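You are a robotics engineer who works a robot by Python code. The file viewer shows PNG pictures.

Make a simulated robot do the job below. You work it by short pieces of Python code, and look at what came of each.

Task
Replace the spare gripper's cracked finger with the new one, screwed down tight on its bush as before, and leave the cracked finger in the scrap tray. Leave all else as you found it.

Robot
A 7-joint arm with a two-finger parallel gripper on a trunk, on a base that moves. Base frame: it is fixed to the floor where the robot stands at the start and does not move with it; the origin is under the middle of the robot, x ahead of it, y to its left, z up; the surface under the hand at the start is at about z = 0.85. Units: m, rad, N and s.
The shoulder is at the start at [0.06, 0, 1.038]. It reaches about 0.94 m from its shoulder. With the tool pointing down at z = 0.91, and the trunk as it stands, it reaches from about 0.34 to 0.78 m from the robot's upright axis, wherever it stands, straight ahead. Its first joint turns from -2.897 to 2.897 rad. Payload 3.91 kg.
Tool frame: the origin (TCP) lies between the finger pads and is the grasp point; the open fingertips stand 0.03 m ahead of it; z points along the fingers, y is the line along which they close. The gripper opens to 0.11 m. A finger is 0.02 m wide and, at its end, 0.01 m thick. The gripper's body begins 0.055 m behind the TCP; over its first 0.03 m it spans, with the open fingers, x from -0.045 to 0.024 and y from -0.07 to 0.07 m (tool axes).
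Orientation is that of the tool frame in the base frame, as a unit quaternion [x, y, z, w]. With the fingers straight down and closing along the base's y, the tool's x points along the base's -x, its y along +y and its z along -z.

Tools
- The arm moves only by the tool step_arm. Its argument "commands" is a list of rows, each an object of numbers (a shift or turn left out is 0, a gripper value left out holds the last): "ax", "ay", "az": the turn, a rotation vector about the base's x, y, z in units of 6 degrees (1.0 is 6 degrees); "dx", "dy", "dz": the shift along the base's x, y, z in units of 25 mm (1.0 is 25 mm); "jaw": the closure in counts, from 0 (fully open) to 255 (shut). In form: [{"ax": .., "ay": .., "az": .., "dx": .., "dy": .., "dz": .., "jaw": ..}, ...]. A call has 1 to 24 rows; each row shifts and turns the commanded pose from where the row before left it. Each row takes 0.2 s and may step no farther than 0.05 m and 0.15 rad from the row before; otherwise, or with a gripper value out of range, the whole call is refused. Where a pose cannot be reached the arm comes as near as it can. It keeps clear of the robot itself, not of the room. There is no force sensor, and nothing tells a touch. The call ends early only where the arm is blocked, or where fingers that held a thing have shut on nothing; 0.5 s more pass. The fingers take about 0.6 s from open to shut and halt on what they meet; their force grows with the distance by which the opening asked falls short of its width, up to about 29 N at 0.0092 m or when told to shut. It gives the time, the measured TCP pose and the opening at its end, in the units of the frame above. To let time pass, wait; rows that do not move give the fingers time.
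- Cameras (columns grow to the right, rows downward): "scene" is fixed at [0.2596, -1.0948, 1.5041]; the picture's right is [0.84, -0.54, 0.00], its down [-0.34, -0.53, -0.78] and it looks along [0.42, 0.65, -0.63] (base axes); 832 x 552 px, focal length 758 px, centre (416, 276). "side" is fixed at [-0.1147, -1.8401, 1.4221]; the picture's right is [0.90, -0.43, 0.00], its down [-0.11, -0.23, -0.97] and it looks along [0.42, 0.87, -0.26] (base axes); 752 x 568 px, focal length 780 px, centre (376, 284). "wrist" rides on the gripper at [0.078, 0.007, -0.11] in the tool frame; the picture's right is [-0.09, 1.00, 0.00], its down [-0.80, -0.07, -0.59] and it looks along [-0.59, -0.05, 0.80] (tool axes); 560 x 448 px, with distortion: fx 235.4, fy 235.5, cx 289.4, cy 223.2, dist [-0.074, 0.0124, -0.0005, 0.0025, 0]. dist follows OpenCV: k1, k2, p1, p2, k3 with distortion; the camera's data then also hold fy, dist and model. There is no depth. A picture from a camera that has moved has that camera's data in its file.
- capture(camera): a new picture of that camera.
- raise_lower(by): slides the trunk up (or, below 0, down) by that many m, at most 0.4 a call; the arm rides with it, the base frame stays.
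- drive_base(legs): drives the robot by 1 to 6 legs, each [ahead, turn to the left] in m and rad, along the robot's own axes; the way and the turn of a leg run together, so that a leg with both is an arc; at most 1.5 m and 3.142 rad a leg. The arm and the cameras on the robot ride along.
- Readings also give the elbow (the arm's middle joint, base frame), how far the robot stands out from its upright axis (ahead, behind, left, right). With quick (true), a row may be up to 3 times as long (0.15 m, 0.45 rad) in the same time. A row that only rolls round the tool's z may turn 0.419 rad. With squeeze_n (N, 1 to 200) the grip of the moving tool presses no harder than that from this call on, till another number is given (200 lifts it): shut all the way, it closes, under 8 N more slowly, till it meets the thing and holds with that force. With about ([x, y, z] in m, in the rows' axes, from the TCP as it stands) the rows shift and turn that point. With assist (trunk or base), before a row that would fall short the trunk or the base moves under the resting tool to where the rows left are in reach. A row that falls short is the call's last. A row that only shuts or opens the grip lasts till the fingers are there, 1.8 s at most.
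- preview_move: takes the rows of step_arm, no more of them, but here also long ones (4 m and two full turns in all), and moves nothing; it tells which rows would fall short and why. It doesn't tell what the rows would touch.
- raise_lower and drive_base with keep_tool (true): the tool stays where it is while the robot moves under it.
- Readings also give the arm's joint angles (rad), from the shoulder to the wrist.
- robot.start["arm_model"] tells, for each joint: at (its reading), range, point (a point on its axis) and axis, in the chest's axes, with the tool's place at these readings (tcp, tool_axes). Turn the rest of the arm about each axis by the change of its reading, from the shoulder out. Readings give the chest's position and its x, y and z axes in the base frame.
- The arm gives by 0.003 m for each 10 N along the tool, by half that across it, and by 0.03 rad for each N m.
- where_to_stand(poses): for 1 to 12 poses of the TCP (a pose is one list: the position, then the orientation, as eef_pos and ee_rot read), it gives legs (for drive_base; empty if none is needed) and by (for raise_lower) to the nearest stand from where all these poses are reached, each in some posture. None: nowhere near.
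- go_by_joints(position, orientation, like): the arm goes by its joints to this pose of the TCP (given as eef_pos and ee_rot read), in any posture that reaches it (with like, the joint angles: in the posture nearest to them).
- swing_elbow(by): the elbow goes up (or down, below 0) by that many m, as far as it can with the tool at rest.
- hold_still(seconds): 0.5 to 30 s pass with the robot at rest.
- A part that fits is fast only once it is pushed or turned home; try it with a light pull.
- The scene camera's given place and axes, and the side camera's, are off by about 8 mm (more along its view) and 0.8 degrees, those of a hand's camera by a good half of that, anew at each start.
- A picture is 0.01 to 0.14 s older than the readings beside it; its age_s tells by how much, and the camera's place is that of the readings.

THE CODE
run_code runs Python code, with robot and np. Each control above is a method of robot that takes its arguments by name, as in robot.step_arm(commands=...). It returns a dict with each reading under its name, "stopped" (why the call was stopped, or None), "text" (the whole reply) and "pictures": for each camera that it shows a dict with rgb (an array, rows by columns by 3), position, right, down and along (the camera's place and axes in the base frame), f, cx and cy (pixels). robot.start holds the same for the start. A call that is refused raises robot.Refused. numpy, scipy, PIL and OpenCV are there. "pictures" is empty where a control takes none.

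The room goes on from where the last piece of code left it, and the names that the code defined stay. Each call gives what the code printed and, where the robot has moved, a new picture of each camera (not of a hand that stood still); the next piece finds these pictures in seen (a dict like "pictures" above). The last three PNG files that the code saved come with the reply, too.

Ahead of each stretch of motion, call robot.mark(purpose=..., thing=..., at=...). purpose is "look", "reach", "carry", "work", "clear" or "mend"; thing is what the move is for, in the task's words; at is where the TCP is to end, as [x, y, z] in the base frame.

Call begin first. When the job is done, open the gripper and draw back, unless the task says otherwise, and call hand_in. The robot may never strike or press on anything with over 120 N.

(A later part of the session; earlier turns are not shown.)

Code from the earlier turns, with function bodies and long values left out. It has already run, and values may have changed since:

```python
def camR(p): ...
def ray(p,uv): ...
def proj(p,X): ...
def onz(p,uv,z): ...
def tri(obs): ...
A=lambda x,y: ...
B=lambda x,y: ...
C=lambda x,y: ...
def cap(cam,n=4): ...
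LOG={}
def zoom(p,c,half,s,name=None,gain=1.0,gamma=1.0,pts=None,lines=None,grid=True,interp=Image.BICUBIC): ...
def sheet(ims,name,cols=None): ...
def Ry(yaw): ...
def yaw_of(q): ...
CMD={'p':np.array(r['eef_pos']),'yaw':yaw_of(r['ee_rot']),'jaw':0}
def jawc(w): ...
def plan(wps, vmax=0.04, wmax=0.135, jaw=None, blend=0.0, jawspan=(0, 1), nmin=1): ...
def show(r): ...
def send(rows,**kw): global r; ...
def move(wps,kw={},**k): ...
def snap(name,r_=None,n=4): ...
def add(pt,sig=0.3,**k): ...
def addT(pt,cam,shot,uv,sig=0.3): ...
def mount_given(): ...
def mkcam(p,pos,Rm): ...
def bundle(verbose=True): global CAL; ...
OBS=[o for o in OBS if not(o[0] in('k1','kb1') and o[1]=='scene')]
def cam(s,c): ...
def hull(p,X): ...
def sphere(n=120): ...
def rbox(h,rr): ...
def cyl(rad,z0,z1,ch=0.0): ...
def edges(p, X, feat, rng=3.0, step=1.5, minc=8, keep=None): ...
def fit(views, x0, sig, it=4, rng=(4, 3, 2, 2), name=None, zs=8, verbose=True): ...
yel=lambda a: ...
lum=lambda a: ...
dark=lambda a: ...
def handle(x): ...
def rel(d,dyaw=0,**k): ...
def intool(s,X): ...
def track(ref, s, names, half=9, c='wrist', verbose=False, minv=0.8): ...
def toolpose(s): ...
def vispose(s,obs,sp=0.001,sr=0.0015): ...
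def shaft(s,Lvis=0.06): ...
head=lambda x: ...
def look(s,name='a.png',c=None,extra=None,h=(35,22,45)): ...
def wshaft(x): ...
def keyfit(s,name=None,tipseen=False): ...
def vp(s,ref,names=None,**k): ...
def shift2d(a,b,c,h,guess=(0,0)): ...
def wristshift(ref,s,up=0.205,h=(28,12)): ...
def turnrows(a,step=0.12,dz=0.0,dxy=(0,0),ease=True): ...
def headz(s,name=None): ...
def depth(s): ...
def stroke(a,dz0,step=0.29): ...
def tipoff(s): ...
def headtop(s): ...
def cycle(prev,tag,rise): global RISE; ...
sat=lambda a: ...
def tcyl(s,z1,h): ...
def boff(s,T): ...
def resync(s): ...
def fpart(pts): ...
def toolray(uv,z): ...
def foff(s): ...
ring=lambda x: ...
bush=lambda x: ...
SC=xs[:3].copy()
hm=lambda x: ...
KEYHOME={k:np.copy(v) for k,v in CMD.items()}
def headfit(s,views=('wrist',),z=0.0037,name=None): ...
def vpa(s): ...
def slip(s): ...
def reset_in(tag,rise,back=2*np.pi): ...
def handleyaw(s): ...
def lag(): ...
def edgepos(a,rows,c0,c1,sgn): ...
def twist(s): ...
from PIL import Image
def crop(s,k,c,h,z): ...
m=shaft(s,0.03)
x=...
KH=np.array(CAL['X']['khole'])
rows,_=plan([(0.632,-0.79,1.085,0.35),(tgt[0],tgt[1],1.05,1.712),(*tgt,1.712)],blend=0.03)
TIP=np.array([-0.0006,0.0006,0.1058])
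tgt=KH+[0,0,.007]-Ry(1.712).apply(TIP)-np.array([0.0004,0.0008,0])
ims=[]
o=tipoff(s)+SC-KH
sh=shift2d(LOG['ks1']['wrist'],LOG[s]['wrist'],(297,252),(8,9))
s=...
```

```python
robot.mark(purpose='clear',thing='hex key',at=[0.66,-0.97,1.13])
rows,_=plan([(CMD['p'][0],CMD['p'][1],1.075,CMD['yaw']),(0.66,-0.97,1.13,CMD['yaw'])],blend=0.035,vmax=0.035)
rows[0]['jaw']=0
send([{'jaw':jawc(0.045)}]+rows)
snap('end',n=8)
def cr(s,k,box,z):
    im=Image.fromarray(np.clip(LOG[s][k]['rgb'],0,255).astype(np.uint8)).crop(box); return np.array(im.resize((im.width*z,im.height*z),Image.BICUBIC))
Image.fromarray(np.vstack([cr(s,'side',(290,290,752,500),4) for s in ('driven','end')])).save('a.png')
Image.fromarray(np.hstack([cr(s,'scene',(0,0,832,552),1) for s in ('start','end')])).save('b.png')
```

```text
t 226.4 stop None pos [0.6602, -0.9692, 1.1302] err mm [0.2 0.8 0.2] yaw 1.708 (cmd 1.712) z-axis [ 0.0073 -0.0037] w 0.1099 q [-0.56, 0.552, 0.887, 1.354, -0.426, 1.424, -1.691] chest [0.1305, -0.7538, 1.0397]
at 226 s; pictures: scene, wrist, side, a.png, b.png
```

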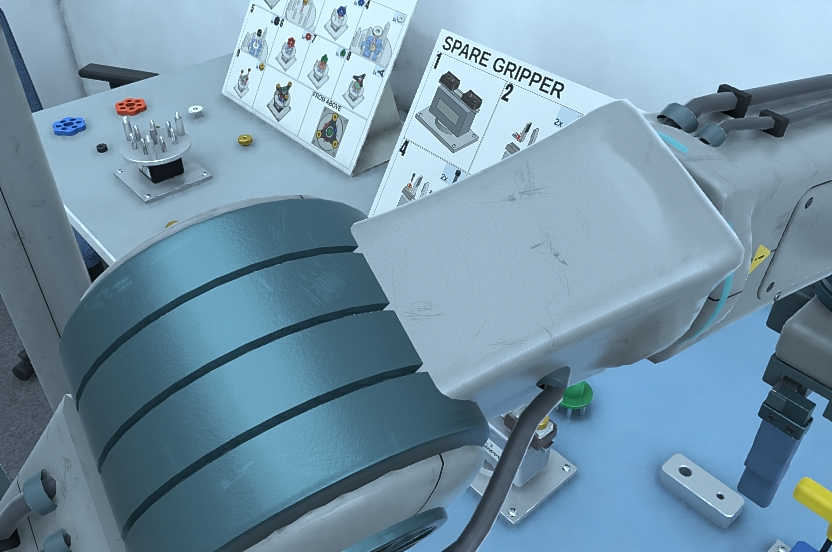

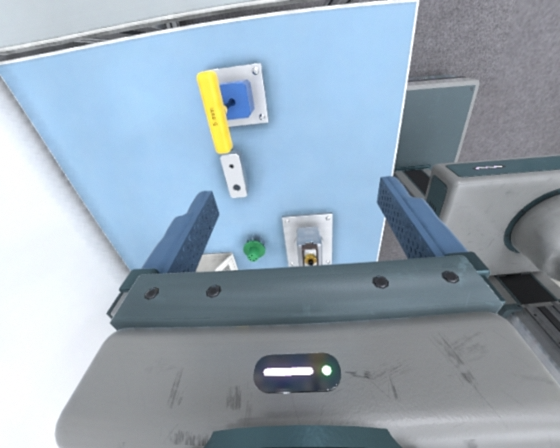

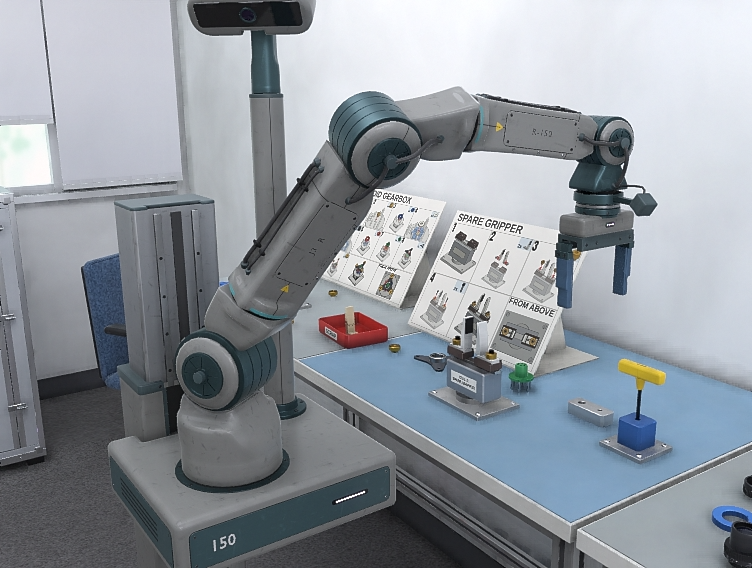

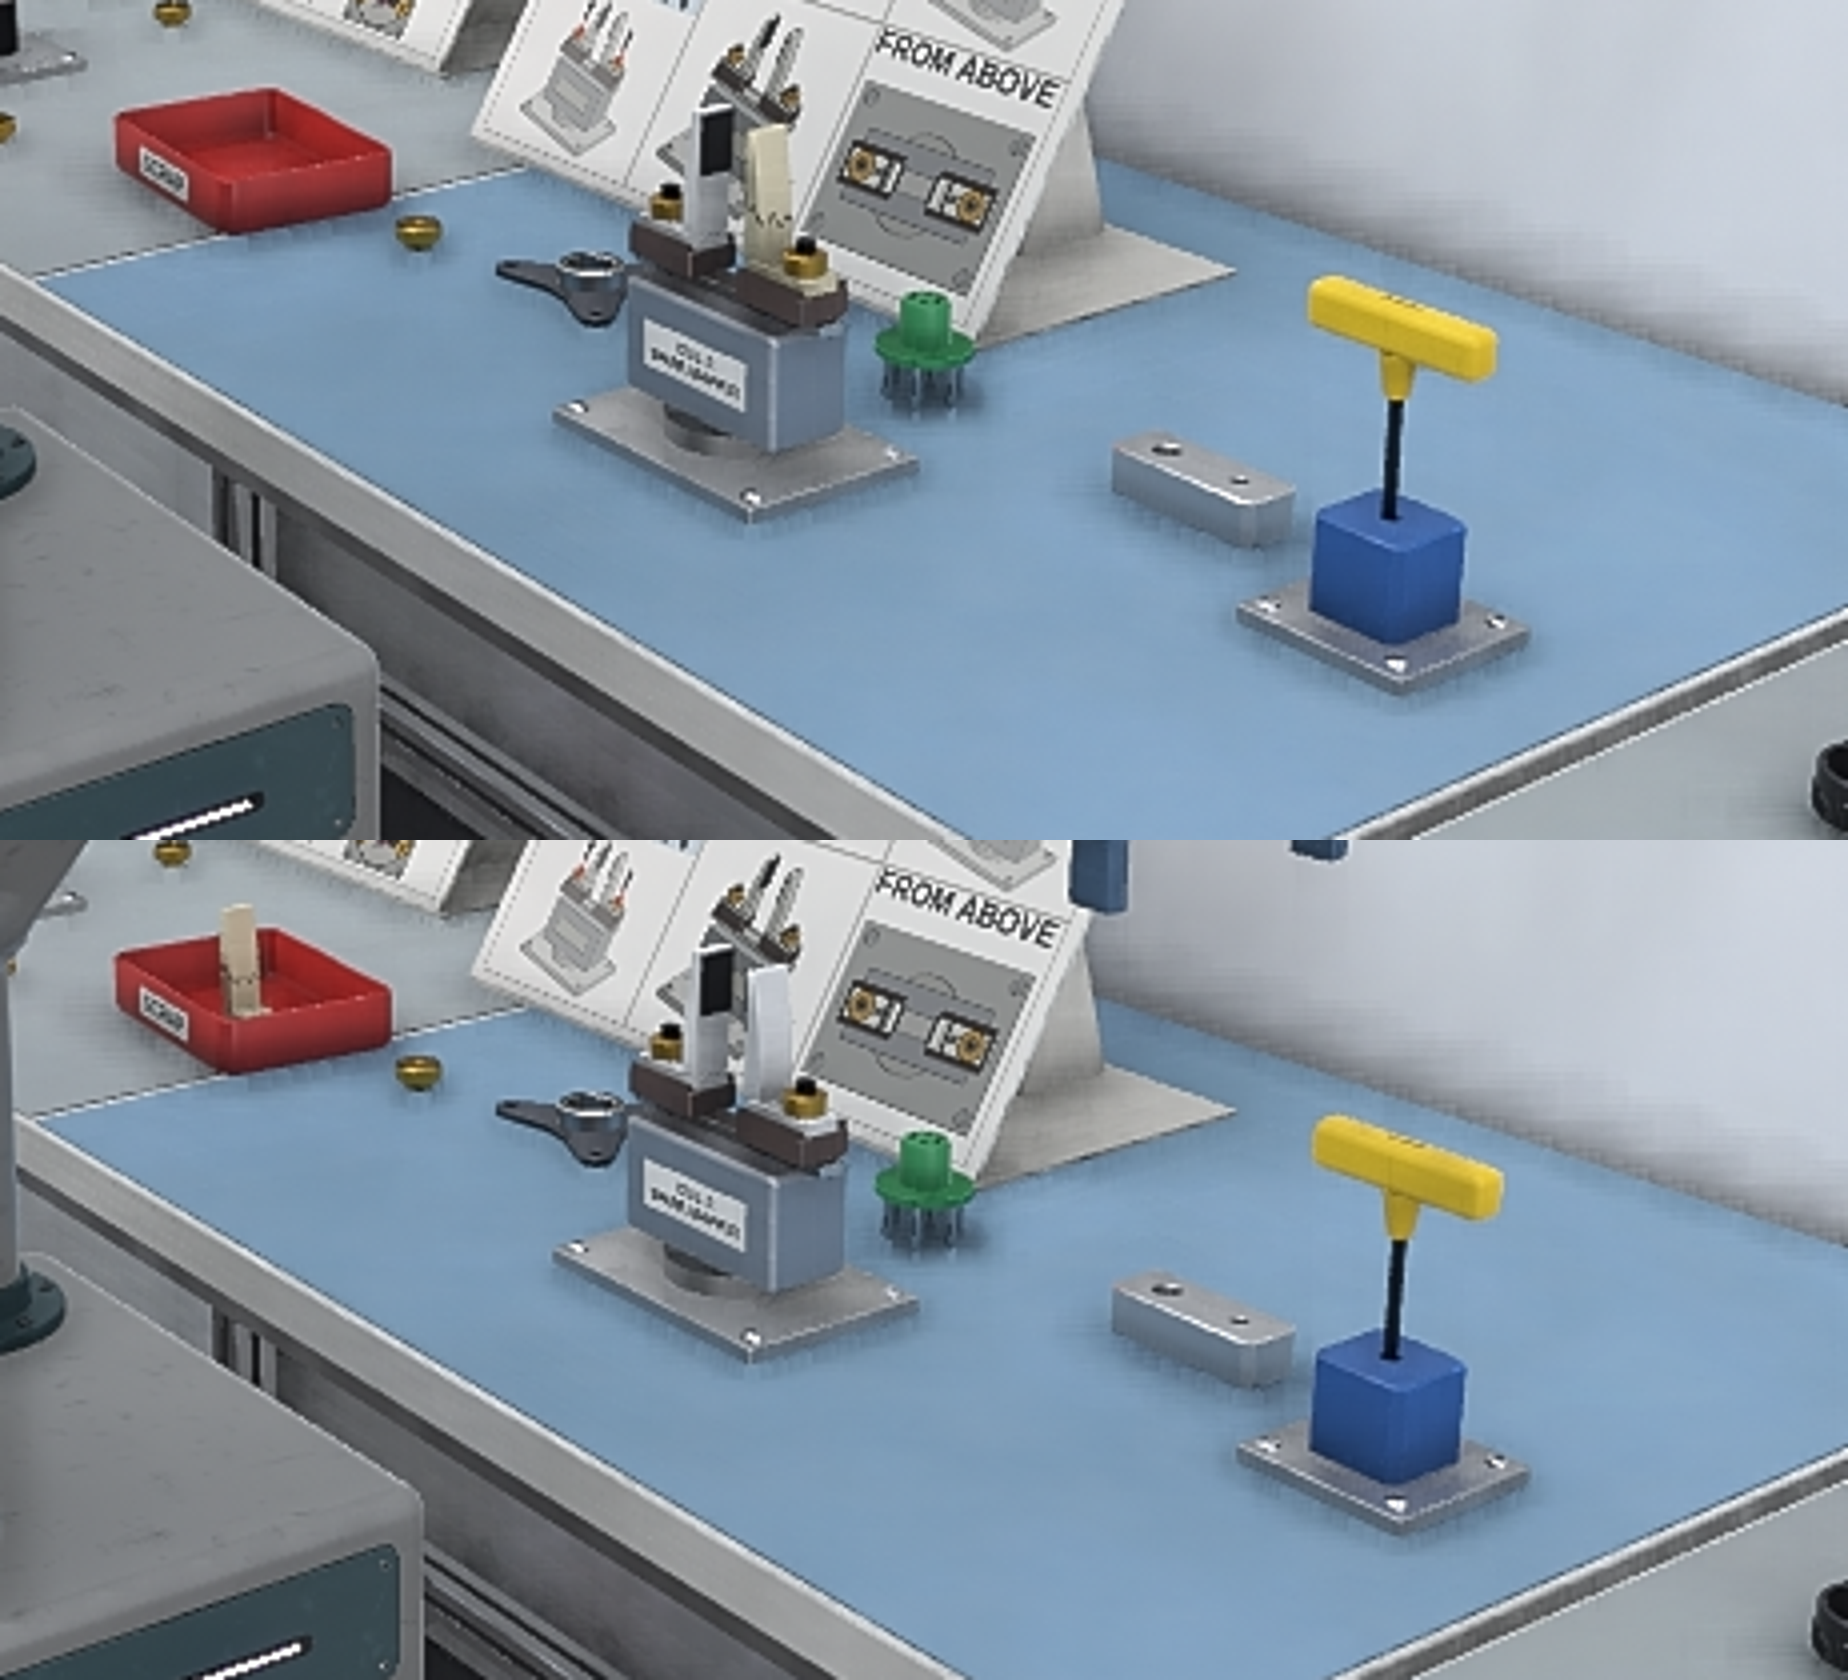

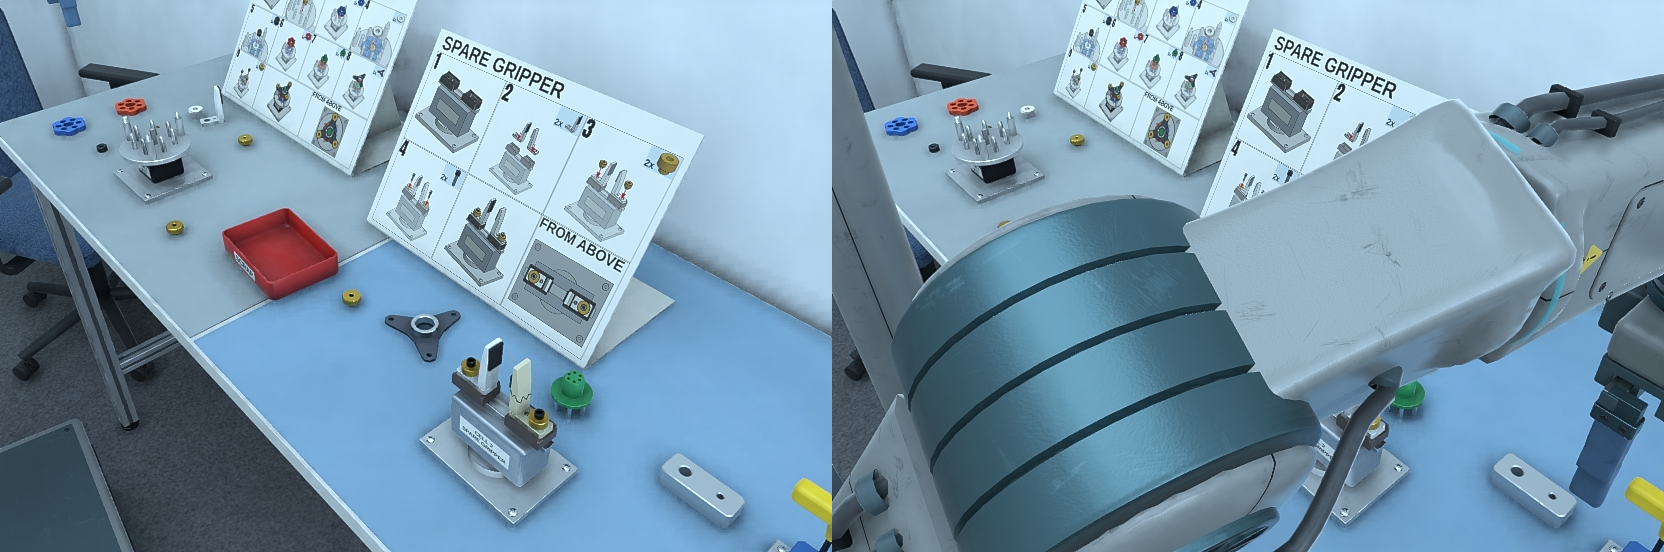

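Request:
hand_in()

```text
Handed in.
```

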